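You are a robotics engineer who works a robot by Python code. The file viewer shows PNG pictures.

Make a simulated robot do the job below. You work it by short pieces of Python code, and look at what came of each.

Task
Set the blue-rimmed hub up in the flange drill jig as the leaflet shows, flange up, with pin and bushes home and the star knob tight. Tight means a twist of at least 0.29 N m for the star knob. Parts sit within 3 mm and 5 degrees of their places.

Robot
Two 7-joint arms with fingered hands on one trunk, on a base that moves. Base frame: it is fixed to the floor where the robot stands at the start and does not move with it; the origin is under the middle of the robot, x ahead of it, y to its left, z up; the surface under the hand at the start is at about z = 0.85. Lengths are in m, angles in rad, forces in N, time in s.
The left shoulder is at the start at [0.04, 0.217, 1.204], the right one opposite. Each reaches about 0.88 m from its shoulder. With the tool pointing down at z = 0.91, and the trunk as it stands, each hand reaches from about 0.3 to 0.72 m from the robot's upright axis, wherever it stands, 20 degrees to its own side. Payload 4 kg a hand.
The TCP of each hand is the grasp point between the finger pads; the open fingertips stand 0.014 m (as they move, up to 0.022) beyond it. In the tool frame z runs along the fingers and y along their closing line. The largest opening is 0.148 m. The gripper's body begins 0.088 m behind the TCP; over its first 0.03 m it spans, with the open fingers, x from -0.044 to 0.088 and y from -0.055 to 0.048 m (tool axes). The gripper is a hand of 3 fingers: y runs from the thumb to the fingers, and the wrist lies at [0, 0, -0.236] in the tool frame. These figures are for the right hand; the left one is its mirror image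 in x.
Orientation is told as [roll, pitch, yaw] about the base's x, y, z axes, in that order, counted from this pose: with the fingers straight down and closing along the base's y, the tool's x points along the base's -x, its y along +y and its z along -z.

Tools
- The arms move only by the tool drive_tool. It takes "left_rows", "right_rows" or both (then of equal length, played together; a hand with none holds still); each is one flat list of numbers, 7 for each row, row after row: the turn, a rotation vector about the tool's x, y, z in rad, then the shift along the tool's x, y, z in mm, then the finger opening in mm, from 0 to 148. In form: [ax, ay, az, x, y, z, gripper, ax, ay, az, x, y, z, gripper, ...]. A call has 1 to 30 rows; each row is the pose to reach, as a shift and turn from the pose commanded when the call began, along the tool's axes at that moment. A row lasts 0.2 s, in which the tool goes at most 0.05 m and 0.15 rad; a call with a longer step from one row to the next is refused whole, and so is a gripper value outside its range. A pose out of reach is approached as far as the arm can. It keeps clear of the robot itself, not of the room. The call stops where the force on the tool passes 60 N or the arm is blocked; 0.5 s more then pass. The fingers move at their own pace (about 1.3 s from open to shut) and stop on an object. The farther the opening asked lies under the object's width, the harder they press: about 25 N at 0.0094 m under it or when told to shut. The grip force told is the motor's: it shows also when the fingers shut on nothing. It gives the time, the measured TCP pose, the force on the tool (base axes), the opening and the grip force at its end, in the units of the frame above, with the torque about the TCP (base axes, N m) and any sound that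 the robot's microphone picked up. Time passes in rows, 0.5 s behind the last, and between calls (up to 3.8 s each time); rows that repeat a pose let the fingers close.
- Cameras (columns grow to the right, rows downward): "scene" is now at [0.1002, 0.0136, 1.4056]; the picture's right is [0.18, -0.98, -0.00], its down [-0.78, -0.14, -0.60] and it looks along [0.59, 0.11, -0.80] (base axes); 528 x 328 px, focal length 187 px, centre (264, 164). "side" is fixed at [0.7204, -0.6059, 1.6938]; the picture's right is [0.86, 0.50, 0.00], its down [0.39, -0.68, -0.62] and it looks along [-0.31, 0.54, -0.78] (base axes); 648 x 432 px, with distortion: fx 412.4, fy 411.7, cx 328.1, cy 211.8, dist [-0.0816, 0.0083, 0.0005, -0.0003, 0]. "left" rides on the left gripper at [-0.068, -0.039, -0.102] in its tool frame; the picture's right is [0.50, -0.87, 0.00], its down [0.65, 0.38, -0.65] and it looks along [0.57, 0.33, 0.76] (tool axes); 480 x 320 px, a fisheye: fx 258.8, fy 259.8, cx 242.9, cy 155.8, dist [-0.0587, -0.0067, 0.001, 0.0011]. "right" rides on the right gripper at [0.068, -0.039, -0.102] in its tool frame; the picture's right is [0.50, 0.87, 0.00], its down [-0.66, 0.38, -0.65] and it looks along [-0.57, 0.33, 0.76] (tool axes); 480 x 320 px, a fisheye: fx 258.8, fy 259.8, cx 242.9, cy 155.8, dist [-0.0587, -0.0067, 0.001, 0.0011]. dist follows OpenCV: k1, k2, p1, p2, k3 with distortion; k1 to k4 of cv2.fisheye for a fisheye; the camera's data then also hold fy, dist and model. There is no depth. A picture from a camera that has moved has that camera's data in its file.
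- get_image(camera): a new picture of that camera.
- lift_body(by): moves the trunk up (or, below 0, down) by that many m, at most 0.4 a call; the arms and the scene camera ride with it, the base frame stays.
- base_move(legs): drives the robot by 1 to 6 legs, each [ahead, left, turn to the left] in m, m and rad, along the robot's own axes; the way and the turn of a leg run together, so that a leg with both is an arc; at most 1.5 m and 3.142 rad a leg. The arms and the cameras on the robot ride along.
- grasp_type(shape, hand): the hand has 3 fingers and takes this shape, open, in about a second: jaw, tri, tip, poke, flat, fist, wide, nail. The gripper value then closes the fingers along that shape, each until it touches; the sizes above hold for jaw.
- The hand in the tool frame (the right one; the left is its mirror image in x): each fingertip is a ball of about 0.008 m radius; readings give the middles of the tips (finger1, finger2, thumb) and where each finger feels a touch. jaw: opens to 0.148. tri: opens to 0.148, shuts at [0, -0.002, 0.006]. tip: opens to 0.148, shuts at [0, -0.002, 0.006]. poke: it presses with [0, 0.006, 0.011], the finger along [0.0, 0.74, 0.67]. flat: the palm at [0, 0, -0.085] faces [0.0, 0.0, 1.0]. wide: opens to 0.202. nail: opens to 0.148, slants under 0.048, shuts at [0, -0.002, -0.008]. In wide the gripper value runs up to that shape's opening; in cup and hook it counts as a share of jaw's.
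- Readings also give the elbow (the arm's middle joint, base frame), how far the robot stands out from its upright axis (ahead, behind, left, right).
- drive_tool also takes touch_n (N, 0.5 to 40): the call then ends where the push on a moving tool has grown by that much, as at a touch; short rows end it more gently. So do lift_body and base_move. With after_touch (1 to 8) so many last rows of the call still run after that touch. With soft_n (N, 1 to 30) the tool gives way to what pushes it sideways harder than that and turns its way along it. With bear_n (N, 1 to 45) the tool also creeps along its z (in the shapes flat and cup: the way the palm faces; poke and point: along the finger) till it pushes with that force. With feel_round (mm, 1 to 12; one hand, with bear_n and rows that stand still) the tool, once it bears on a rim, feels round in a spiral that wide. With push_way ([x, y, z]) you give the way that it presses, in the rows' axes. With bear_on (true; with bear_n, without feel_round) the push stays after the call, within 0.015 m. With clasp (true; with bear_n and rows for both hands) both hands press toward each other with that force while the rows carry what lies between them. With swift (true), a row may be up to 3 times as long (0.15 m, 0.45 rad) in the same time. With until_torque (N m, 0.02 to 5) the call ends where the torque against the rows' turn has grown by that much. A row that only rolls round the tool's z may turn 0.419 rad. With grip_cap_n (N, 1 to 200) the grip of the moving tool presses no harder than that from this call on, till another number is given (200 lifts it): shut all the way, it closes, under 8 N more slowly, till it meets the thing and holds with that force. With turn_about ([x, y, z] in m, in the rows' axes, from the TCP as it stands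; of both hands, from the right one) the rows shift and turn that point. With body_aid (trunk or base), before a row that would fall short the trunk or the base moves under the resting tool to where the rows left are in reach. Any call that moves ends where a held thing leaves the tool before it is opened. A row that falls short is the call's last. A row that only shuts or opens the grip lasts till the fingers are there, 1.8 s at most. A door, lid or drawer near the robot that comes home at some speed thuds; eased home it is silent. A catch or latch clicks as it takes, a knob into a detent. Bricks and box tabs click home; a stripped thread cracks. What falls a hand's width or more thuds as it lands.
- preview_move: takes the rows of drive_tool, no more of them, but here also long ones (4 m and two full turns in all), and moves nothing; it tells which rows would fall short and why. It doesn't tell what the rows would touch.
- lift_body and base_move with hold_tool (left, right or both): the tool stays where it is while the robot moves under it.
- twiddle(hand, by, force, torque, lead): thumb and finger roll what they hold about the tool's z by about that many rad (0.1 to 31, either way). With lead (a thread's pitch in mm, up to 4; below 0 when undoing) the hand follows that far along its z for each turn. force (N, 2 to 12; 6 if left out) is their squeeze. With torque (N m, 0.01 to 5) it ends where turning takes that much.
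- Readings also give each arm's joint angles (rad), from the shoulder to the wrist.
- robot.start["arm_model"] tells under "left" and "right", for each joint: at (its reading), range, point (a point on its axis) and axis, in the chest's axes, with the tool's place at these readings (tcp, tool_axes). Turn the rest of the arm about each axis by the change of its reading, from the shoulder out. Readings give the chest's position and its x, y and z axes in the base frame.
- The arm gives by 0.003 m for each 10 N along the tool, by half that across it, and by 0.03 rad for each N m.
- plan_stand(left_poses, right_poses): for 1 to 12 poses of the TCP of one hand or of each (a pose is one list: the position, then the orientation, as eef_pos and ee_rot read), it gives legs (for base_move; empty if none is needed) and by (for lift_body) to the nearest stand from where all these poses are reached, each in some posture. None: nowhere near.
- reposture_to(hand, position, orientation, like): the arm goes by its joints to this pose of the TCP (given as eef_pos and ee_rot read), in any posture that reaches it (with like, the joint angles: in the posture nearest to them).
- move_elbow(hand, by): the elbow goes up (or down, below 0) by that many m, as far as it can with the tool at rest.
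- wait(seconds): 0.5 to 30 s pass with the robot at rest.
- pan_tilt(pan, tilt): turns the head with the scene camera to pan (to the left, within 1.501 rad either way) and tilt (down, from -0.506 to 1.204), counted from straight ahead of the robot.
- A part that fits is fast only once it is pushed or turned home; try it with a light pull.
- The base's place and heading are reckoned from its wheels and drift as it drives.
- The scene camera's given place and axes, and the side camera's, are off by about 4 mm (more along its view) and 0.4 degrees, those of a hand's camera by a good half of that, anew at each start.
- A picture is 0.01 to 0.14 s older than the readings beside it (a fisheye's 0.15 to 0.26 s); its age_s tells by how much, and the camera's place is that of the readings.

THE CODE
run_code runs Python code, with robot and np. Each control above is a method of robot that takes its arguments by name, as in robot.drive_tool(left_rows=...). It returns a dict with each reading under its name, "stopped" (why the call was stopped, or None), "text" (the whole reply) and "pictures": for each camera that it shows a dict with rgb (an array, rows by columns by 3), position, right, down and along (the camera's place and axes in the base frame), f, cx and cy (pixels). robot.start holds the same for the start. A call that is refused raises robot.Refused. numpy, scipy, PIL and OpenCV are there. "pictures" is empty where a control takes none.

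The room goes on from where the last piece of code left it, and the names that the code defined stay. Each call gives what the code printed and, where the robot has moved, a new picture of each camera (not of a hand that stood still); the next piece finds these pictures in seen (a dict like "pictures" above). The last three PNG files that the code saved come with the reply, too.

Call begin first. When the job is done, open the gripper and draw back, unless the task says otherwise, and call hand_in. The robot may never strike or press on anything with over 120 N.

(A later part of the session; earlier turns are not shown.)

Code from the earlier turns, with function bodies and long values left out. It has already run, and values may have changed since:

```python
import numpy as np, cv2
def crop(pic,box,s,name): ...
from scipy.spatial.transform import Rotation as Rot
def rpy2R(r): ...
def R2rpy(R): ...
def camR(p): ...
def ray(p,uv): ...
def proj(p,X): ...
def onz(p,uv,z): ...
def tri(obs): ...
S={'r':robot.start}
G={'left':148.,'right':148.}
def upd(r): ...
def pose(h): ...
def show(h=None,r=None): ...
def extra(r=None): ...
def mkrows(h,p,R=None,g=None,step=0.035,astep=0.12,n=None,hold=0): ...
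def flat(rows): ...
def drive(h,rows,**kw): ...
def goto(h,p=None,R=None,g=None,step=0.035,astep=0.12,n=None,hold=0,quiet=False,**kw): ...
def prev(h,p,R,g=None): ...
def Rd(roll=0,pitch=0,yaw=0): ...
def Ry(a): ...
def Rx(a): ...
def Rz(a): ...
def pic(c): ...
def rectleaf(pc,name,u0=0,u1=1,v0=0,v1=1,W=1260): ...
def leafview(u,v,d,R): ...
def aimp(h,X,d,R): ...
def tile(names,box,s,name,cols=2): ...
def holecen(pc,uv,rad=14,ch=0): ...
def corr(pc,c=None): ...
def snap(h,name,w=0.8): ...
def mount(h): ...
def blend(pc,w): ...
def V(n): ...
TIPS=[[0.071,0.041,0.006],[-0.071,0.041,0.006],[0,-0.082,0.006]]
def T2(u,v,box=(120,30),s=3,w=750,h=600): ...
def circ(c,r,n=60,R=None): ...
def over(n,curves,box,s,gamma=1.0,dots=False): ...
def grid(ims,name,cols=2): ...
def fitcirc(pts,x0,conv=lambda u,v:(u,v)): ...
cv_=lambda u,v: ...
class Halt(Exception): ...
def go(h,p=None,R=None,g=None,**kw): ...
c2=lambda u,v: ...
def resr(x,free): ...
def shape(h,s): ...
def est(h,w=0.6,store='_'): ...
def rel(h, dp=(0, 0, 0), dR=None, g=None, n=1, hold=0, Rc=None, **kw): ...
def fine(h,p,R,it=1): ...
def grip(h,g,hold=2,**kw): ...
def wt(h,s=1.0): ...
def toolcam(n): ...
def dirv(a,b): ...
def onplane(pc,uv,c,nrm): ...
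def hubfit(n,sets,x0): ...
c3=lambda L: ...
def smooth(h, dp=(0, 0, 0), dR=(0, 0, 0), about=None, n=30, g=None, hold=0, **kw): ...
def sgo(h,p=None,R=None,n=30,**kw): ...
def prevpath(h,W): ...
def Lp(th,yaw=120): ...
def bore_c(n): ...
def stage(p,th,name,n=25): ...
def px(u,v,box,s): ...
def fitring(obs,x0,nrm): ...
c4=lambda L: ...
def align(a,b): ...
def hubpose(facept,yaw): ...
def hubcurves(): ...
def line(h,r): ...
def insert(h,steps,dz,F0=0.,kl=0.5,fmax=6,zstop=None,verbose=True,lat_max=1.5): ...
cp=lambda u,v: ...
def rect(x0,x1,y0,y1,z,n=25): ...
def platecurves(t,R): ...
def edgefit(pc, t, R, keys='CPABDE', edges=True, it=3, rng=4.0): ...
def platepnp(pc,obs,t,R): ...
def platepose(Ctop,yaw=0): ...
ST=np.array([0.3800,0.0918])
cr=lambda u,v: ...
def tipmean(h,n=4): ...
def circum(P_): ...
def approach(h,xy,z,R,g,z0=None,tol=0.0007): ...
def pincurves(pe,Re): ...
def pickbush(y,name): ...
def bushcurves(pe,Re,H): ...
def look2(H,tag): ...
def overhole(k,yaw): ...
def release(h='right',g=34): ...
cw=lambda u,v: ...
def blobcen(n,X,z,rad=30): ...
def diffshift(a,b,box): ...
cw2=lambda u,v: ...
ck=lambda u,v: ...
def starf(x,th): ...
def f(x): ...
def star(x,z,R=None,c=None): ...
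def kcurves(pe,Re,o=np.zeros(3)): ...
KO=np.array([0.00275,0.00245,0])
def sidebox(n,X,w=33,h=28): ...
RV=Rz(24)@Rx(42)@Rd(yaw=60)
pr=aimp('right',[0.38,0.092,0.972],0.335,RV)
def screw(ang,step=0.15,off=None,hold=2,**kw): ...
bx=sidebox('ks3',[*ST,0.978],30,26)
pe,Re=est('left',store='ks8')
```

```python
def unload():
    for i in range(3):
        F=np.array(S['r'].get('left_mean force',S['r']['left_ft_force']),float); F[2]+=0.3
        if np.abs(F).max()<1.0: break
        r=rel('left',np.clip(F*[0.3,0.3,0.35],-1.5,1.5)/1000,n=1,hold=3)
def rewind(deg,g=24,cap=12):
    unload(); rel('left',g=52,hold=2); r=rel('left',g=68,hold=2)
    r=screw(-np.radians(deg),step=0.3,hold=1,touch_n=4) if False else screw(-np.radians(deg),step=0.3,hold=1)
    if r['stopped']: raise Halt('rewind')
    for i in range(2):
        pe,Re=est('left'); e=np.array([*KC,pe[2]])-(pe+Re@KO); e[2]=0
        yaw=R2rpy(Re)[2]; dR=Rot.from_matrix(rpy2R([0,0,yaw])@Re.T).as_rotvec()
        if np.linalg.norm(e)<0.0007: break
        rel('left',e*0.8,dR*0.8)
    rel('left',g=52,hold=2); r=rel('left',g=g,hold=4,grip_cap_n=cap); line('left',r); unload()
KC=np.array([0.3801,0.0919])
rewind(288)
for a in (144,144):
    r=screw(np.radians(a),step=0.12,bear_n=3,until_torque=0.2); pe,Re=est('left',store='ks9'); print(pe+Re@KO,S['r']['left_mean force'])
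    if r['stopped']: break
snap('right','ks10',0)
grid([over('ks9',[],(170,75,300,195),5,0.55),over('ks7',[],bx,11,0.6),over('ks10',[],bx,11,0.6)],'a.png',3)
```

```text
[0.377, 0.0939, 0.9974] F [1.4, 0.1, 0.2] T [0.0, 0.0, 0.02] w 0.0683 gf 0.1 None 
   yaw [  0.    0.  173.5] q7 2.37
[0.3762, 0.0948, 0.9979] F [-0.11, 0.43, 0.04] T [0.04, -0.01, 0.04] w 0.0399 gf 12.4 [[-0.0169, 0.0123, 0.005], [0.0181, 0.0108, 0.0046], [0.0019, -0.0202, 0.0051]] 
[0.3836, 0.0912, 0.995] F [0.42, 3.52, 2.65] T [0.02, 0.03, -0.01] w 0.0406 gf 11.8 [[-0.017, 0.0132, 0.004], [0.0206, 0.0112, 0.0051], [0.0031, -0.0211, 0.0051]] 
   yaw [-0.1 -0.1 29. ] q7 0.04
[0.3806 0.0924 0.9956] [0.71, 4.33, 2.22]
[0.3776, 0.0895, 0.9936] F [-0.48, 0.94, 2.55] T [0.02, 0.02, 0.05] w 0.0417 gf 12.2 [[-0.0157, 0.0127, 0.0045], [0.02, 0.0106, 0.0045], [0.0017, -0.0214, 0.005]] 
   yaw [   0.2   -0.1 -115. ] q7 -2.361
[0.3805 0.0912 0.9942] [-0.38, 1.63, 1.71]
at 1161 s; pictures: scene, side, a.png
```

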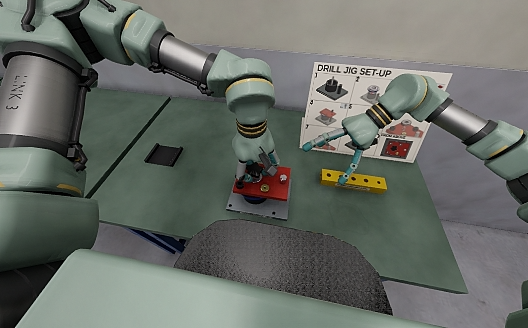

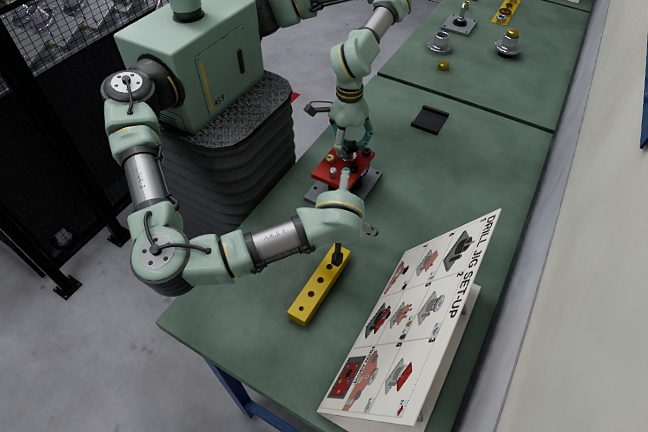

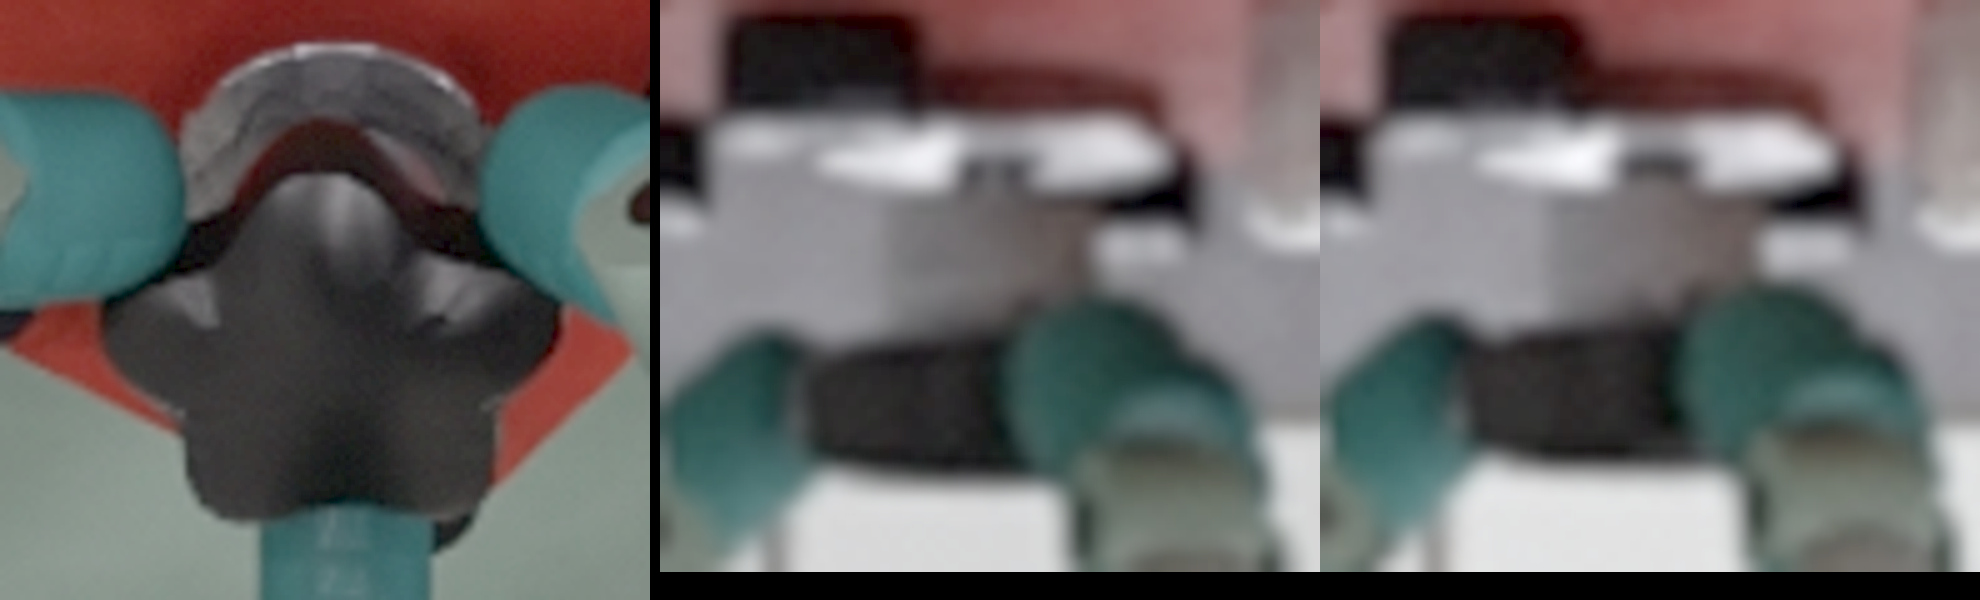

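```python
done=False
for k in range(2):
    rewind(288)
    for a in (96,96,96):
        r=screw(np.radians(a),step=0.10,bear_n=3,until_torque=0.2); pe,Re=est('left',store='ks11'); print(pe+Re@KO,S['r']['left_mean force'],S['r']['left_torque'])
        if r['stopped'] or S['r']['left_torque'][2]>0.17: done=True; break
    if done: break
snap('right','ks12',0)
grid([over('ks11',[],(170,75,300,195),5,0.55),over('ks10',[],bx,11,0.6),over('ks12',[],bx,11,0.6)],'a.png',3)
```

```text
[0.3762, 0.0944, 0.9956] F [-0.5, -0.6, -0.6] T [-0.02, -0.01, -0.01] w 0.0677 gf 0.0 None 
   yaw [  0.1   0.1 173.2] q7 2.372
[0.3782, 0.0939, 0.9949] F [-0.03, 1.18, 0.23] T [0.01, -0.04, -0.04] w 0.0388 gf 11.9 [[-0.0158, 0.0117, 0.0036], [0.0197, 0.0123, 0.0053], [0.0025, -0.0207, 0.0052]] 
[0.3843, 0.0958, 0.9936] F [4.64, 0.3, 2.51] T [0.04, -0.04, 0.07] w 0.0402 gf 11.7 [[-0.0146, 0.0127, 0.0042], [0.0209, 0.0111, 0.0057], [0.0025, -0.0205, 0.0049]] 
   yaw [-0.3 -0.1 77.3] q7 0.836
[0.3807 0.0933 0.9937] [4.63, -0.09, 1.8] [0.02, -0.01, 0.07]
[0.3831, 0.0882, 0.993] F [3.41, -3.85, 2.44] T [-0.02, -0.04, 0.03] w 0.0391 gf 12.0 [[-0.0138, 0.0146, 0.0054], [0.0198, 0.0114, 0.0053], [0.0037, -0.0201, 0.0045]] 
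   yaw [ -0.1  -0.3 -18.9] q7 -0.744
[0.3806 0.0912 0.9931] [3.83, -3.22, 3.29] [0.0, -0.02, 0.04]
[0.3744, 0.0897, 0.9923] F [-2.13, -2.66, 3.25] T [0.0, 0.02, 0.0] w 0.0387 gf 12.2 [[-0.014, 0.0145, 0.0047], [0.0205, 0.0108, 0.0049], [0.0028, -0.0202, 0.0046]] 
   yaw [   0.1    0.1 -115. ] q7 -2.354
[0.378  0.0915 0.9921] [-2.71, -2.55, 3.77] [-0.03, -0.04, 0.04]
[0.3763, 0.095, 0.9928] F [0.7, -0.3, 0.6] T [0.01, -0.03, -0.01] w 0.0667 gf 0.2 None 
   yaw [  0.    0.2 173.3] q7 2.384
[0.3774, 0.0958, 0.9909] F [0.62, 2.09, -0.01] T [0.02, -0.01, 0.03] w 0.0376 gf 11.9 [[-0.0153, 0.0122, 0.0045], [0.0195, 0.013, 0.0058], [0.0035, -0.021, 0.0054]] 
[0.384, 0.096, 0.9894] F [5.56, -2.15, 2.28] T [0.02, -0.05, 0.07] w 0.04 gf 11.9 [[-0.0145, 0.0109, 0.0045], [0.0194, 0.0122, 0.0049], [0.0035, -0.0218, 0.0053]] 
   yaw [-0.2  0.4 77.3] q7 0.84
[0.3811 0.0927 0.9898] [4.92, -2.1, 2.01] [0.02, -0.08, 0.07]
[0.3822, 0.0878, 0.9894] F [1.44, -5.52, 2.07] T [-0.05, -0.06, 0.09] w 0.0397 gf 12.7 [[-0.0149, 0.012, 0.0041], [0.0182, 0.0115, 0.0041], [0.003, -0.0202, 0.0048]] 
   yaw [ -0.4  -0.2 -18.8] q7 -0.742
[0.3796 0.0911 0.9892] [2.23, -4.86, 3.5] [-0.01, -0.06, 0.07]
[0.375, 0.0916, 0.9885] F [-1.85, -2.7, 2.99] T [-0.02, -0.01, 0.05] w 0.04 gf 12.1 [[-0.0154, 0.0131, 0.0047], [0.0197, 0.0118, 0.0051], [0.0037, -0.0202, 0.0052]] 
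   yaw [  -0.3   -0.5 -114.9] q7 -2.358
[0.3783 0.0931 0.9885] [-1.65, -2.16, 3.0] [-0.03, 0.01, 0.04]
at 1224 s; pictures: scene, left, side, a.png
```

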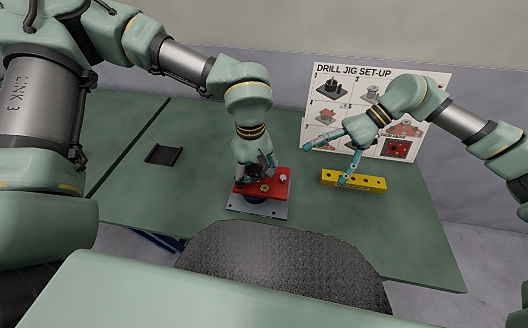

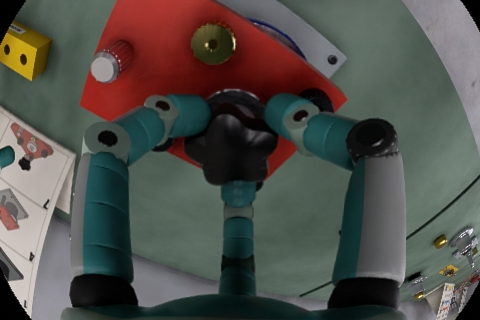

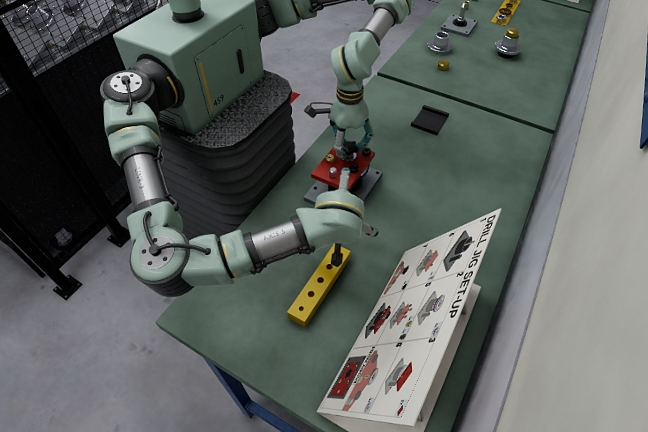

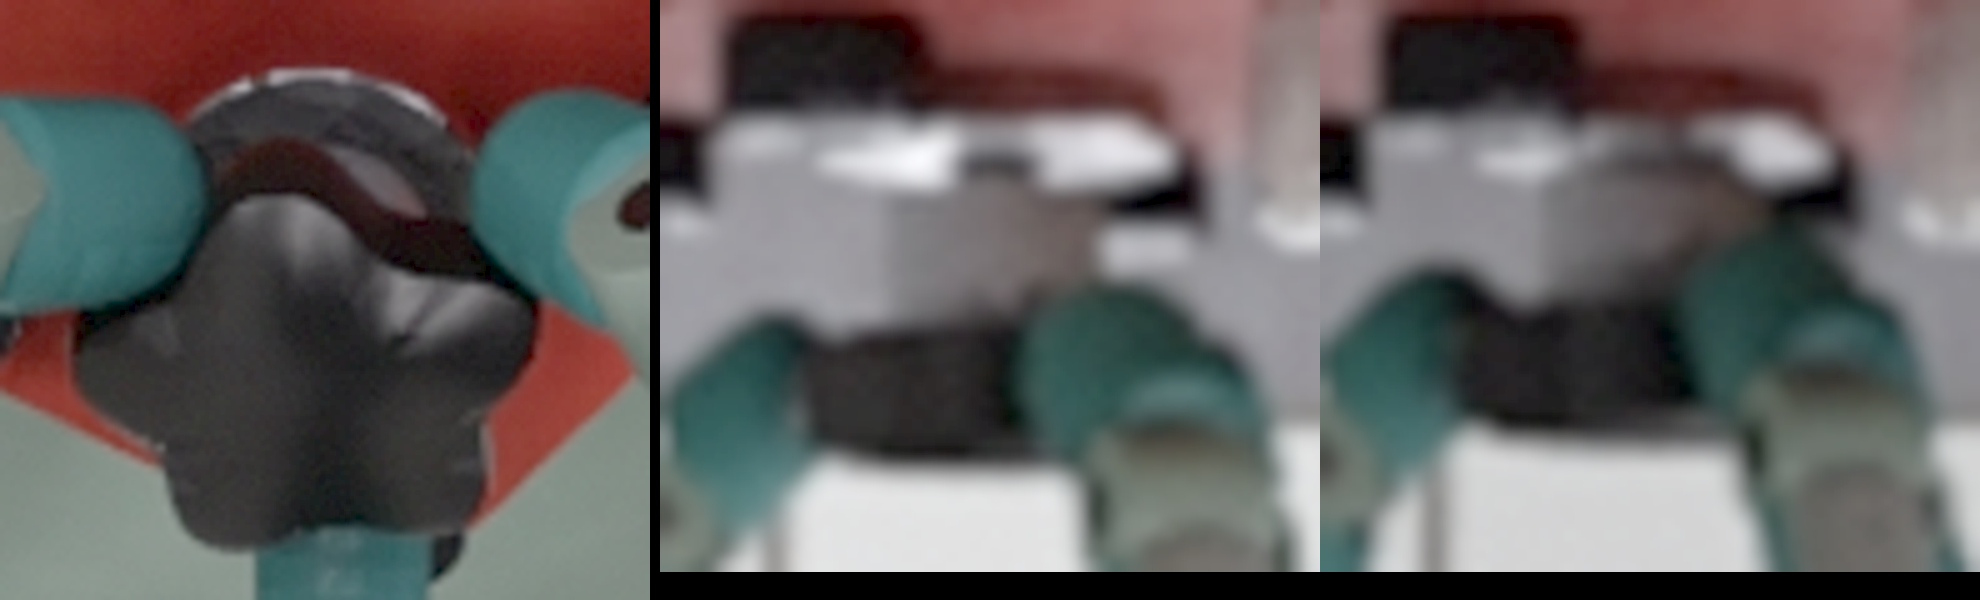

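```python
unload(); rel('left',g=52,hold=2); r=rel('left',g=68,hold=2)
r=screw(-np.radians(144),step=0.3,hold=1)
for i in range(2):
    pe,Re=est('left'); e=np.array([*KC,pe[2]])-(pe+Re@KO); e[2]=0.990-pe[2]
    yaw=R2rpy(Re)[2]; dR=Rot.from_matrix(rpy2R([0,0,yaw])@Re.T).as_rotvec()
    print(pe,e,np.degrees(dR))
    if np.linalg.norm(e)<0.0007: break
    rel('left',e*0.8,dR*0.8)
line('left',S['r'])
print(bx)
```

```text
[0.3815, 0.0915, 0.9893] F [0.2, -0.2, -0.3] T [-0.02, 0.0, -0.01] w 0.0674 gf 0.1 None 
   yaw [-0.3  0.1 29.2] q7 0.056
[0.3814 0.0916 0.989 ] [ 0.0023 -0.0005  0.001 ] [ 0.338   0.0694 -0.0003]
[0.3835 0.092  0.9899] [ 0.0002 -0.0009  0.0001] [-0.1641 -0.0826 -0.    ]
[0.3844, 0.0922, 0.9893] F [-0.1, 0.0, -0.8] T [0.0, 0.0, -0.03] w 0.0674 gf 0.0 None 
(213, 136, 273, 188)
at 1234 s; pictures: scene, left, side
```

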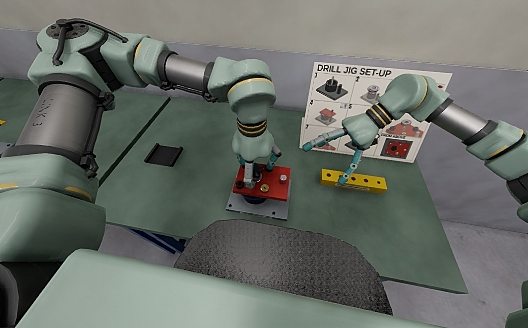

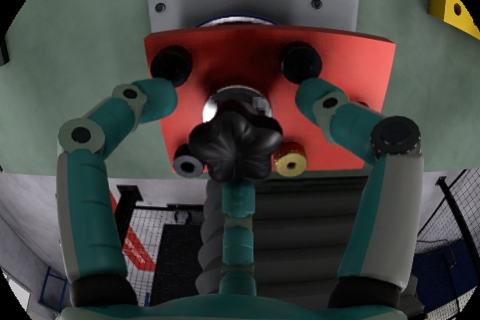

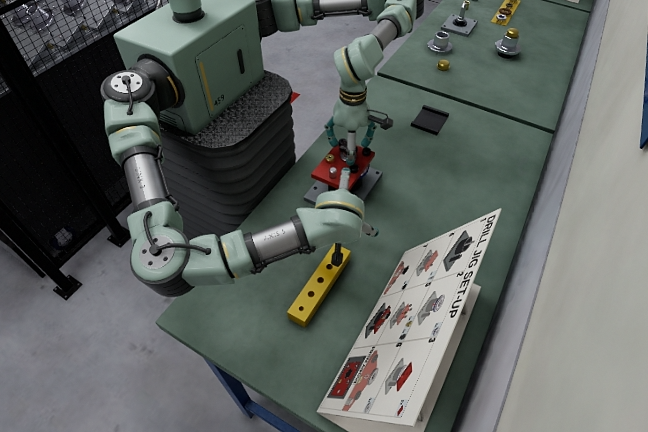

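```python
snap('left','kt0'); snap('right','kt0r',w=0)
rel('left',g=52,hold=2); r=rel('left',g=10,hold=5,grip_cap_n=22); line('left',r); unload()
wt('left',1.0); print(S['r']['left_touch'],S['r']['left_fingertips'])
snap('left','kt1',w=0)
for k in range(3):
    r=screw(np.radians(24),step=0.05,hold=3,until_torque=0.25)
    print(r['left_torque'],r.get('left_mean force'))
    if r['stopped'] or abs(r['left_torque'][2])>0.2: break
snap('left','kt2'); snap('right','kt2r',w=0)
b=(160,70,320,210)
grid([over('kt0',[],b,4,0.6),over('kt1',[],b,4,0.6),over('kt2',[],b,4,0.6),over('kt2r',[],bx,10,0.6)],'a.png',2)
```

```text
[0.385, 0.0899, 0.9884] F [1.11, -0.82, 0.52] T [-0.01, 0.08, 0.05] w 0.0378 gf 22.0 [[-0.0149, 0.0108, 0.0044], [0.0188, 0.0124, 0.005], [0.0014, -0.0213, 0.0047]] 
left p [0.385, 0.09, 0.9892] meanF [1.14, 0.79, -0.06] T [0.03, 0.07, -0.1] w 0.0375 gf 21.8
[[-0.0143, 0.0125, 0.0045], [0.0195, 0.0108, 0.0052], [0.0015, -0.0199, 0.0044]] [[-0.0191, 0.0125, 0.0051], [0.0243, 0.013, 0.0053], [0.0001, -0.0249, 0.005]]
[0.3842, 0.0876, 0.9891] F [-1.11, -3.46, -0.15] T [-0.02, 0.03, 0.07] w 0.0375 gf 21.9 [[-0.0136, 0.012, 0.0044], [0.0203, 0.0112, 0.0051], [0.0005, -0.0197, 0.0044]] 
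   yaw [0.2 0.2 5.5] q7 -0.347
[-0.02, 0.03, 0.07] [-1.11, -3.46, -0.15]
[0.3813, 0.0877, 0.9897] F [-3.14, -2.24, -1.44] T [-0.05, 0.06, 0.03] w 0.0371 gf 21.6 [[-0.0143, 0.0119, 0.0046], [0.0199, 0.0109, 0.0047], [0.0025, -0.0202, 0.0048]] 
   yaw [  0.    0.2 -18.9] q7 -0.744
[-0.05, 0.06, 0.03] [-3.14, -2.24, -1.44]
[0.3798, 0.0876, 0.9892] F [-6.1, -2.29, -0.03] T [-0.06, 0.03, 0.09] w 0.0373 gf 21.9 [[-0.0141, 0.0114, 0.0044], [0.02, 0.0107, 0.0042], [0.0031, -0.021, 0.0046]] 
   yaw [  0.1   0.2 -42.7] q7 -1.141
[-0.06, 0.03, 0.09] [-6.1, -2.29, -0.03]
at 1252 s; pictures: scene, left, side, a.png
```

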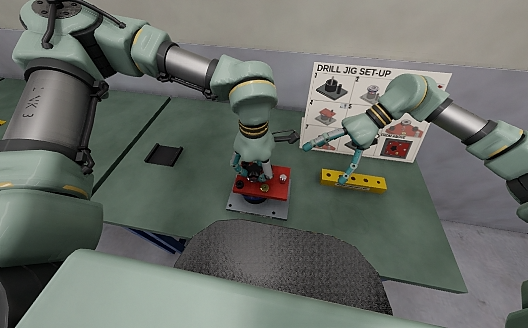

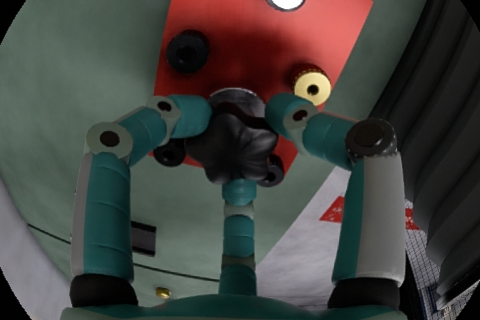

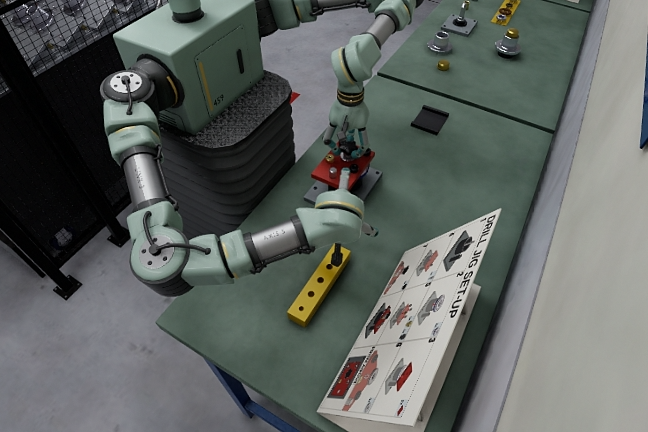

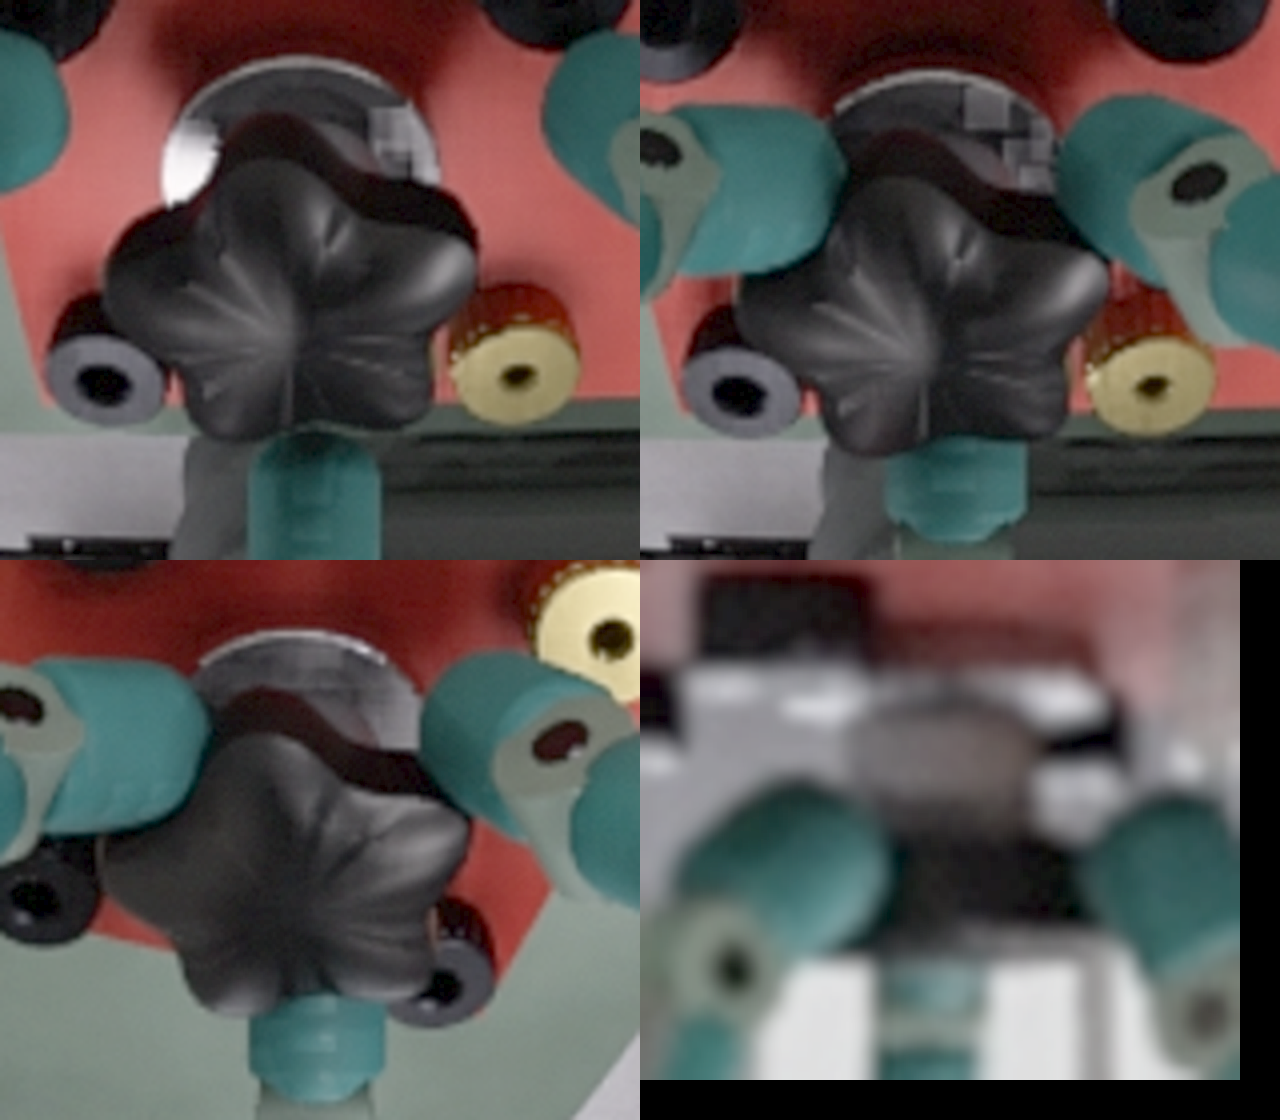

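```python
for k in range(3):
    unload()
    r=screw(np.radians(24),step=0.05,hold=3,until_torque=0.25)
    print(r['left_torque'],r.get('left_mean force'))
    if r['stopped'] or abs(r['left_torque'][2])>0.2: break
snap('left','kt3'); snap('right','kt3r',w=0)
grid([over('kt2',[],b,4,0.6),over('kt3',[],b,4,0.6),over('kt2r',[],bx,10,0.6),over('kt3r',[],bx,10,0.6)],'a.png',2)
```

```text
[0.3773, 0.0879, 0.9895] F [-2.48, 1.39, 0.0] T [-0.02, -0.05, 0.06] w 0.0371 gf 21.8 [[-0.0135, 0.0124, 0.005], [0.0202, 0.0119, 0.0057], [0.0007, -0.02, 0.0052]] 
   yaw [ -0.3   0.1 -66.8] q7 -1.536
[-0.02, -0.05, 0.06] [-2.48, 1.39, 0.0]
[0.3738, 0.0888, 0.9886] F [-0.14, 2.34, -0.21] T [0.01, 0.0, 0.08] w 0.0361 gf 21.7 [[-0.0144, 0.0134, 0.0049], [0.0204, 0.0124, 0.0053], [0.0011, -0.0195, 0.0051]] 
   yaw [  0.   -0.2 -90.7] q7 -1.934
[0.01, 0.0, 0.08] [-0.14, 2.34, -0.21]
[0.3736, 0.0923, 0.9895] F [0.36, 2.47, -0.51] T [0.0, 0.01, 0.06] w 0.0365 gf 21.9 [[-0.0141, 0.0118, 0.0055], [0.0199, 0.0121, 0.0052], [0.0013, -0.0196, 0.0045]] 
   yaw [  -0.2   -0.2 -114.5] q7 -2.346
[0.0, 0.01, 0.06] [0.36, 2.47, -0.51]
at 1275 s; pictures: scene, left, side, a.png
```

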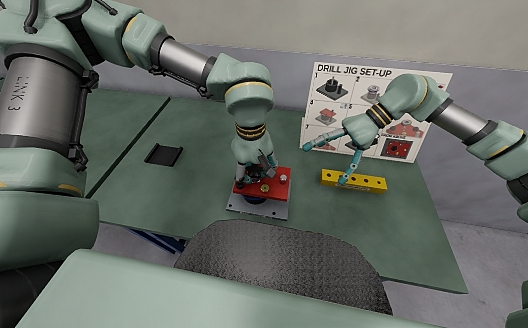

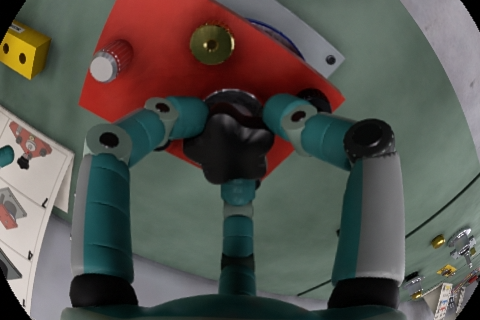

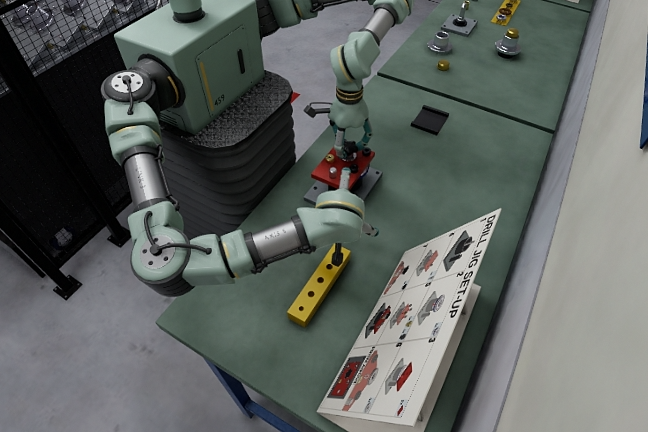

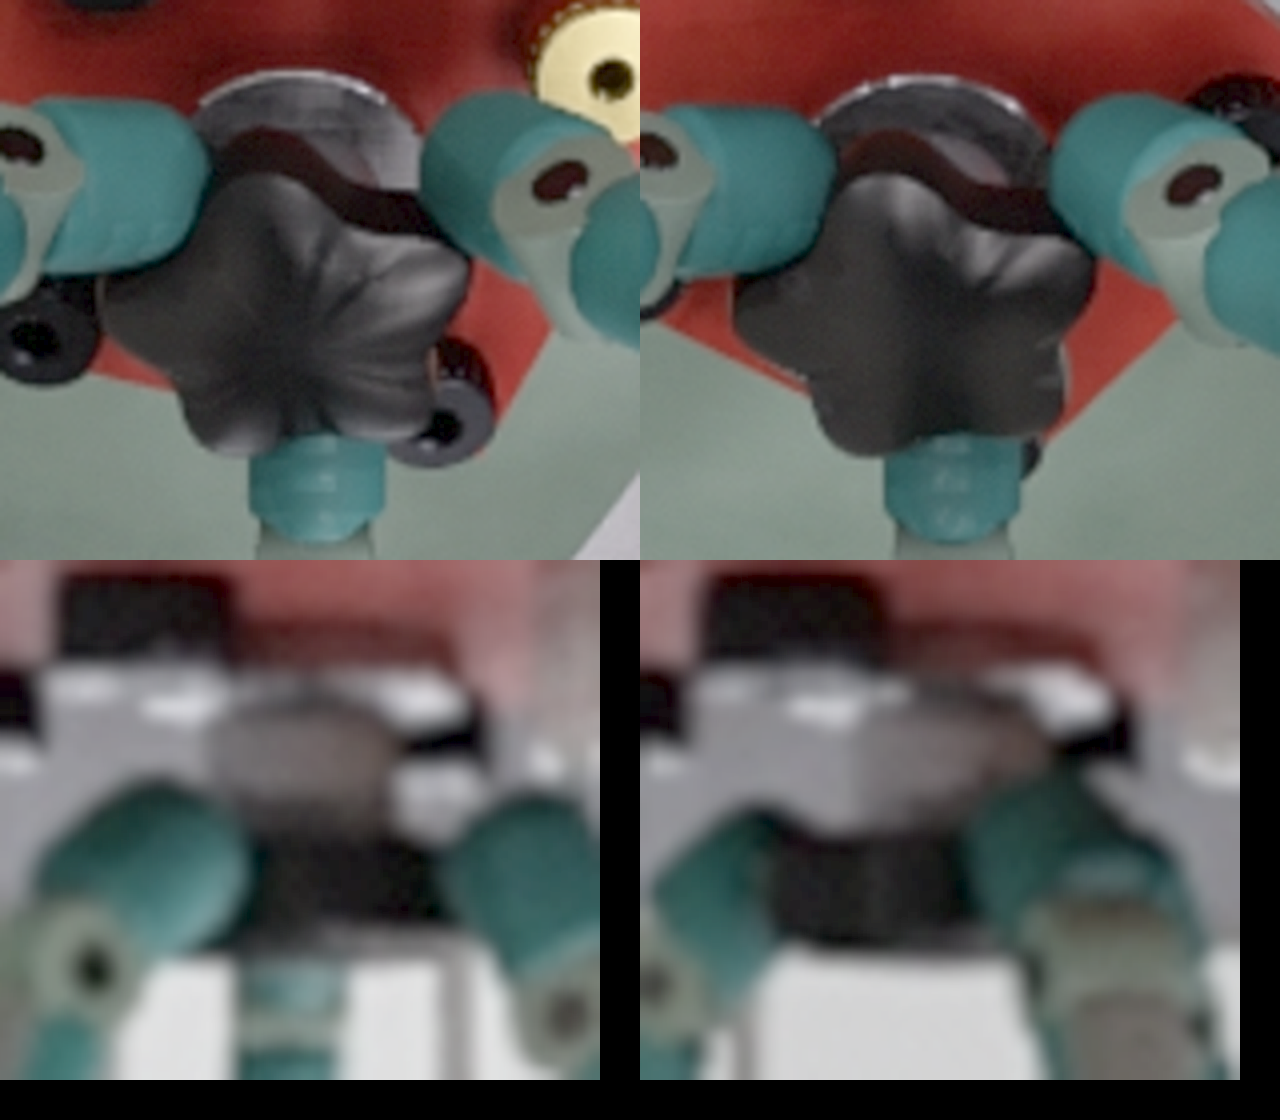

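```python
rewind(216+4,g=10,cap=22)
tot=0
for k in range(7):
    unload()
    r=screw(np.radians(30),step=0.05,hold=3,until_torque=0.25); tot+=30
    print(tot,r['left_torque'],r.get('left_mean force'))
    if r['stopped'] or abs(r['left_torque'][2])>0.2: break
snap('left','kt4'); snap('right','kt4r',w=0)
grid([over('kt3',[],b,4,0.6),over('kt4',[],b,4,0.6),over('kt3r',[],bx,10,0.6),over('kt4r',[],bx,10,0.6)],'a.png',2)
```

```text
[0.3803, 0.0973, 0.9893] F [0.2, 0.6, 1.1] T [0.04, 0.0, -0.01] w 0.0678 gf 0.0 None 
   yaw [  0.1   0.2 105.4] q7 1.293
[0.3823, 0.0953, 0.9877] F [1.47, 0.93, 0.22] T [-0.04, -0.04, 0.05] w 0.0355 gf 22.0 [[-0.0153, 0.0103, 0.0046], [0.0189, 0.0122, 0.0059], [0.0017, -0.0215, 0.0045]] 
[0.386, 0.0947, 0.9882] F [2.58, -0.96, -4.43] T [-0.05, -0.01, 0.04] w 0.0341 gf 22.0 [[-0.0132, 0.0117, 0.005], [0.0207, 0.0122, 0.0063], [0.0026, -0.0196, 0.0067]] 
   yaw [-0.1 -0.2 75.1] q7 0.796
30 [-0.05, -0.01, 0.04] [2.58, -0.96, -4.43]
[0.3862, 0.0921, 0.988] F [-0.58, -2.35, -0.07] T [0.03, 0.02, 0.04] w 0.0344 gf 22.0 [[-0.0137, 0.0126, 0.0051], [0.0212, 0.0116, 0.0061], [0.0029, -0.0194, 0.0054]] 
   yaw [ 0.4 -0.1 45.3] q7 0.298
60 [0.03, 0.02, 0.04] [-0.58, -2.35, -0.07]
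[0.3858, 0.0887, 0.988] F [-3.97, -2.23, -0.76] T [-0.02, -0.02, 0.07] w 0.0349 gf 22.0 [[-0.0125, 0.0127, 0.0049], [0.0209, 0.013, 0.0058], [0.0039, -0.0194, 0.005]] 
   yaw [ 0.5  0.2 15.3] q7 -0.194
90 [-0.02, -0.02, 0.07] [-3.97, -2.23, -0.76]
[0.3828, 0.0853, 0.9879] F [-1.48, -2.16, -2.78] T [-0.08, -0.02, 0.09] w 0.0345 gf 22.2 [[-0.013, 0.0135, 0.0046], [0.0209, 0.0126, 0.0054], [0.003, -0.0191, 0.0056]] 
   yaw [  0.2   0.  -14.7] q7 -0.672
120 [-0.08, -0.02, 0.09] [-1.48, -2.16, -2.78]
[0.3793, 0.0859, 0.9872] F [-3.32, 1.18, -0.22] T [0.0, -0.01, 0.06] w 0.0341 gf 21.9 [[-0.0127, 0.0132, 0.0047], [0.0212, 0.013, 0.006], [0.0033, -0.0186, 0.0048]] 
   yaw [  0.    0.3 -44.7] q7 -1.169
150 [0.0, -0.01, 0.06] [-3.32, 1.18, -0.22]
[0.3776, 0.0862, 0.9867] F [-2.93, 1.34, -0.09] T [-0.06, 0.06, 0.14] w 0.0343 gf 21.3 [[-0.0119, 0.0131, 0.0051], [0.0213, 0.0128, 0.0048], [0.0028, -0.0197, 0.0047]] 
   yaw [ -0.1   0.5 -74.7] q7 -1.663
180 [-0.06, 0.06, 0.14] [-2.93, 1.34, -0.09]
[0.3743, 0.0883, 0.9867] F [-1.61, 3.82, 0.2] T [-0.02, 0.0, 0.33] w 0.0342 gf 21.8 [[-0.0121, 0.0123, 0.0052], [0.0221, 0.0132, 0.0057], [0.0029, -0.0188, 0.0053]] 
   yaw [  -0.4    0.5 -104.5] q7 -2.164
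210 [-0.02, 0.0, 0.33] [-1.61, 3.82, 0.2]
at 1344 s; pictures: scene, left, side, a.png
```

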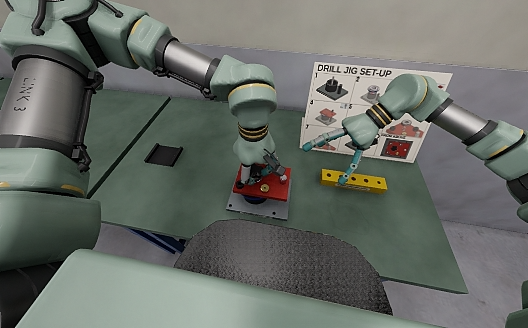

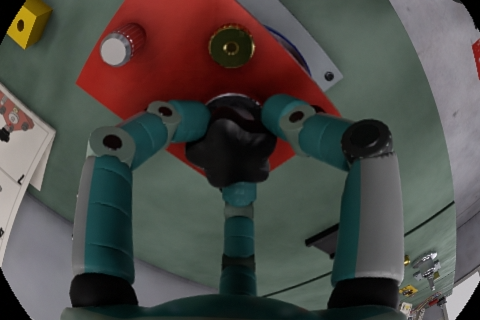

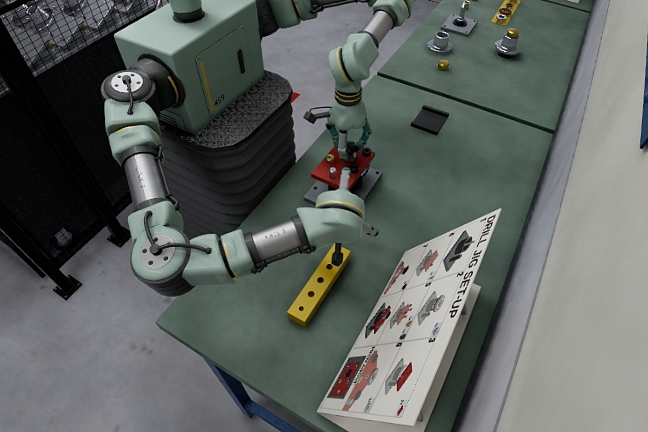

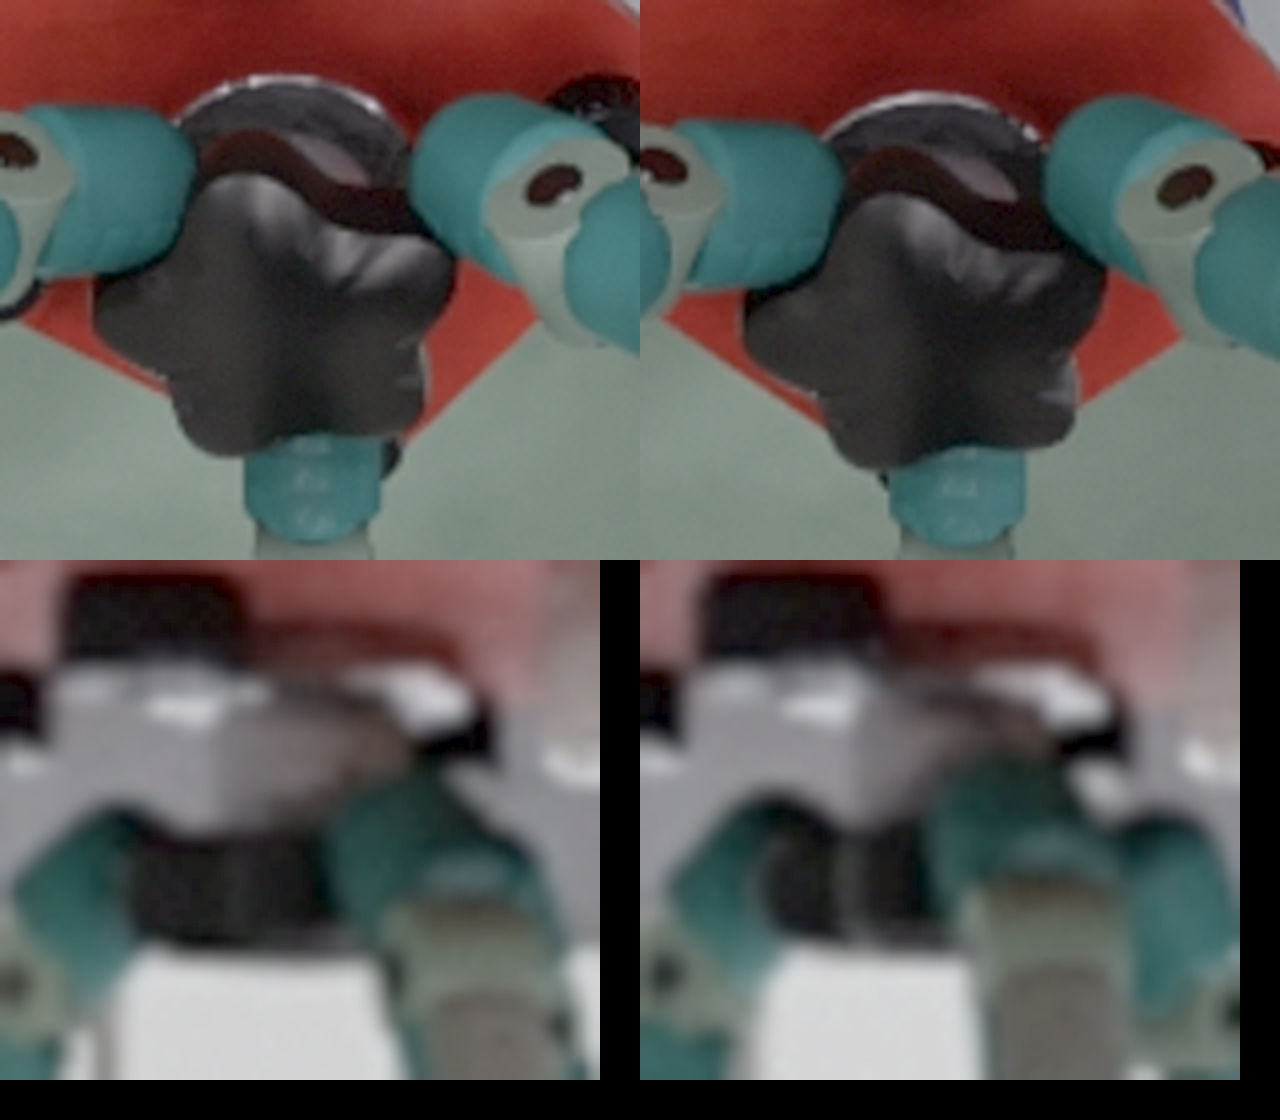

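```python
Ts=[]
for i in range(3):
    wt('left',0.5); Ts.append(S['r']['left_torque'][2])
print(Ts)
r=screw(-np.radians(2),step=0.05,hold=2)
rel('left',g=52,hold=2); r=rel('left',g=68,hold=2)
snap('left','kt5')
r=screw(-np.radians(144+4),step=0.3,hold=1)
for i in range(3):
    pe,Re=est('left'); e=np.array([*KC,pe[2]])-(pe+Re@KO); e[2]=0.9905-pe[2]
    yaw=R2rpy(Re)[2]; dR=Rot.from_matrix(rpy2R([0,0,yaw])@Re.T).as_rotvec()
    if np.linalg.norm(e)<0.0007: break
    rel('left',e*0.8,dR*0.8)
T0=[]
for i in range(4):
    wt('left',0.5); T0.append(S['r']['left_torque'][2])
print('zero',T0)
snap('left','kt6',w=0); snap('right','kt6r',w=0)
rel('left',g=52,hold=2); r=rel('left',g=10,hold=5,grip_cap_n=25); line('left',r); unload()
snap('left','kt7')
grid([over('kt5',[],b,4,0.6),over('kt6',[],b,4,0.6),over('kt7',[],b,4,0.6),over('kt6r',[],bx,10,0.6)],'a.png',2)
```

```text
left p [0.3744, 0.0883, 0.9867] meanF [-1.7, 3.88, -0.29] T [-0.04, -0.02, 0.34] w 0.0346 gf 22.7
left p [0.3745, 0.0883, 0.9867] meanF [-1.35, 3.91, 0.03] T [-0.01, 0.05, 0.36] w 0.0343 gf 21.8
left p [0.3745, 0.0884, 0.9867] meanF [-1.15, 4.07, -0.01] T [0.0, 0.0, 0.33] w 0.0344 gf 22.3
[0.34, 0.36, 0.33]
[0.3746, 0.0885, 0.9866] F [-1.72, 4.16, -0.05] T [-0.02, 0.02, 0.26] w 0.0346 gf 22.5 [[-0.0126, 0.012, 0.005], [0.0212, 0.0142, 0.0065], [0.0028, -0.0195, 0.0052]] 
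   yaw [  -0.1    0.6 -102.6] q7 -2.126
[0.3803, 0.0892, 0.9878] F [-1.0, 0.9, 0.1] T [-0.03, 0.01, 0.01] w 0.068 gf 0.0 None 
   yaw [ 0.3 -0.3 45. ] q7 0.318
left p [0.384, 0.0909, 0.9893] meanF [0.22, 0.27, 0.15] T [-0.01, -0.03, -0.03] w 0.068 gf 0.1
left p [0.384, 0.0909, 0.9894] meanF [-0.21, -0.43, -0.24] T [0.02, 0.01, 0.02] w 0.068 gf 0.1
left p [0.384, 0.0909, 0.9894] meanF [-0.38, -0.24, 0.34] T [-0.04, -0.01, -0.01] w 0.068 gf 0.0
left p [0.384, 0.0909, 0.9894] meanF [0.06, 0.03, -0.38] T [-0.01, 0.05, 0.0] w 0.068 gf 0.1
zero [-0.03, 0.02, -0.01, 0.0]
[0.3858, 0.0912, 0.9896] F [2.23, -0.6, 0.26] T [-0.06, 0.08, 0.02] w 0.0333 gf 25.1 [[-0.0146, 0.0103, 0.0052], [0.0197, 0.0122, 0.0056], [0.0016, -0.0202, 0.006]]
at 1367 s; pictures: scene, left, side, a.png
```

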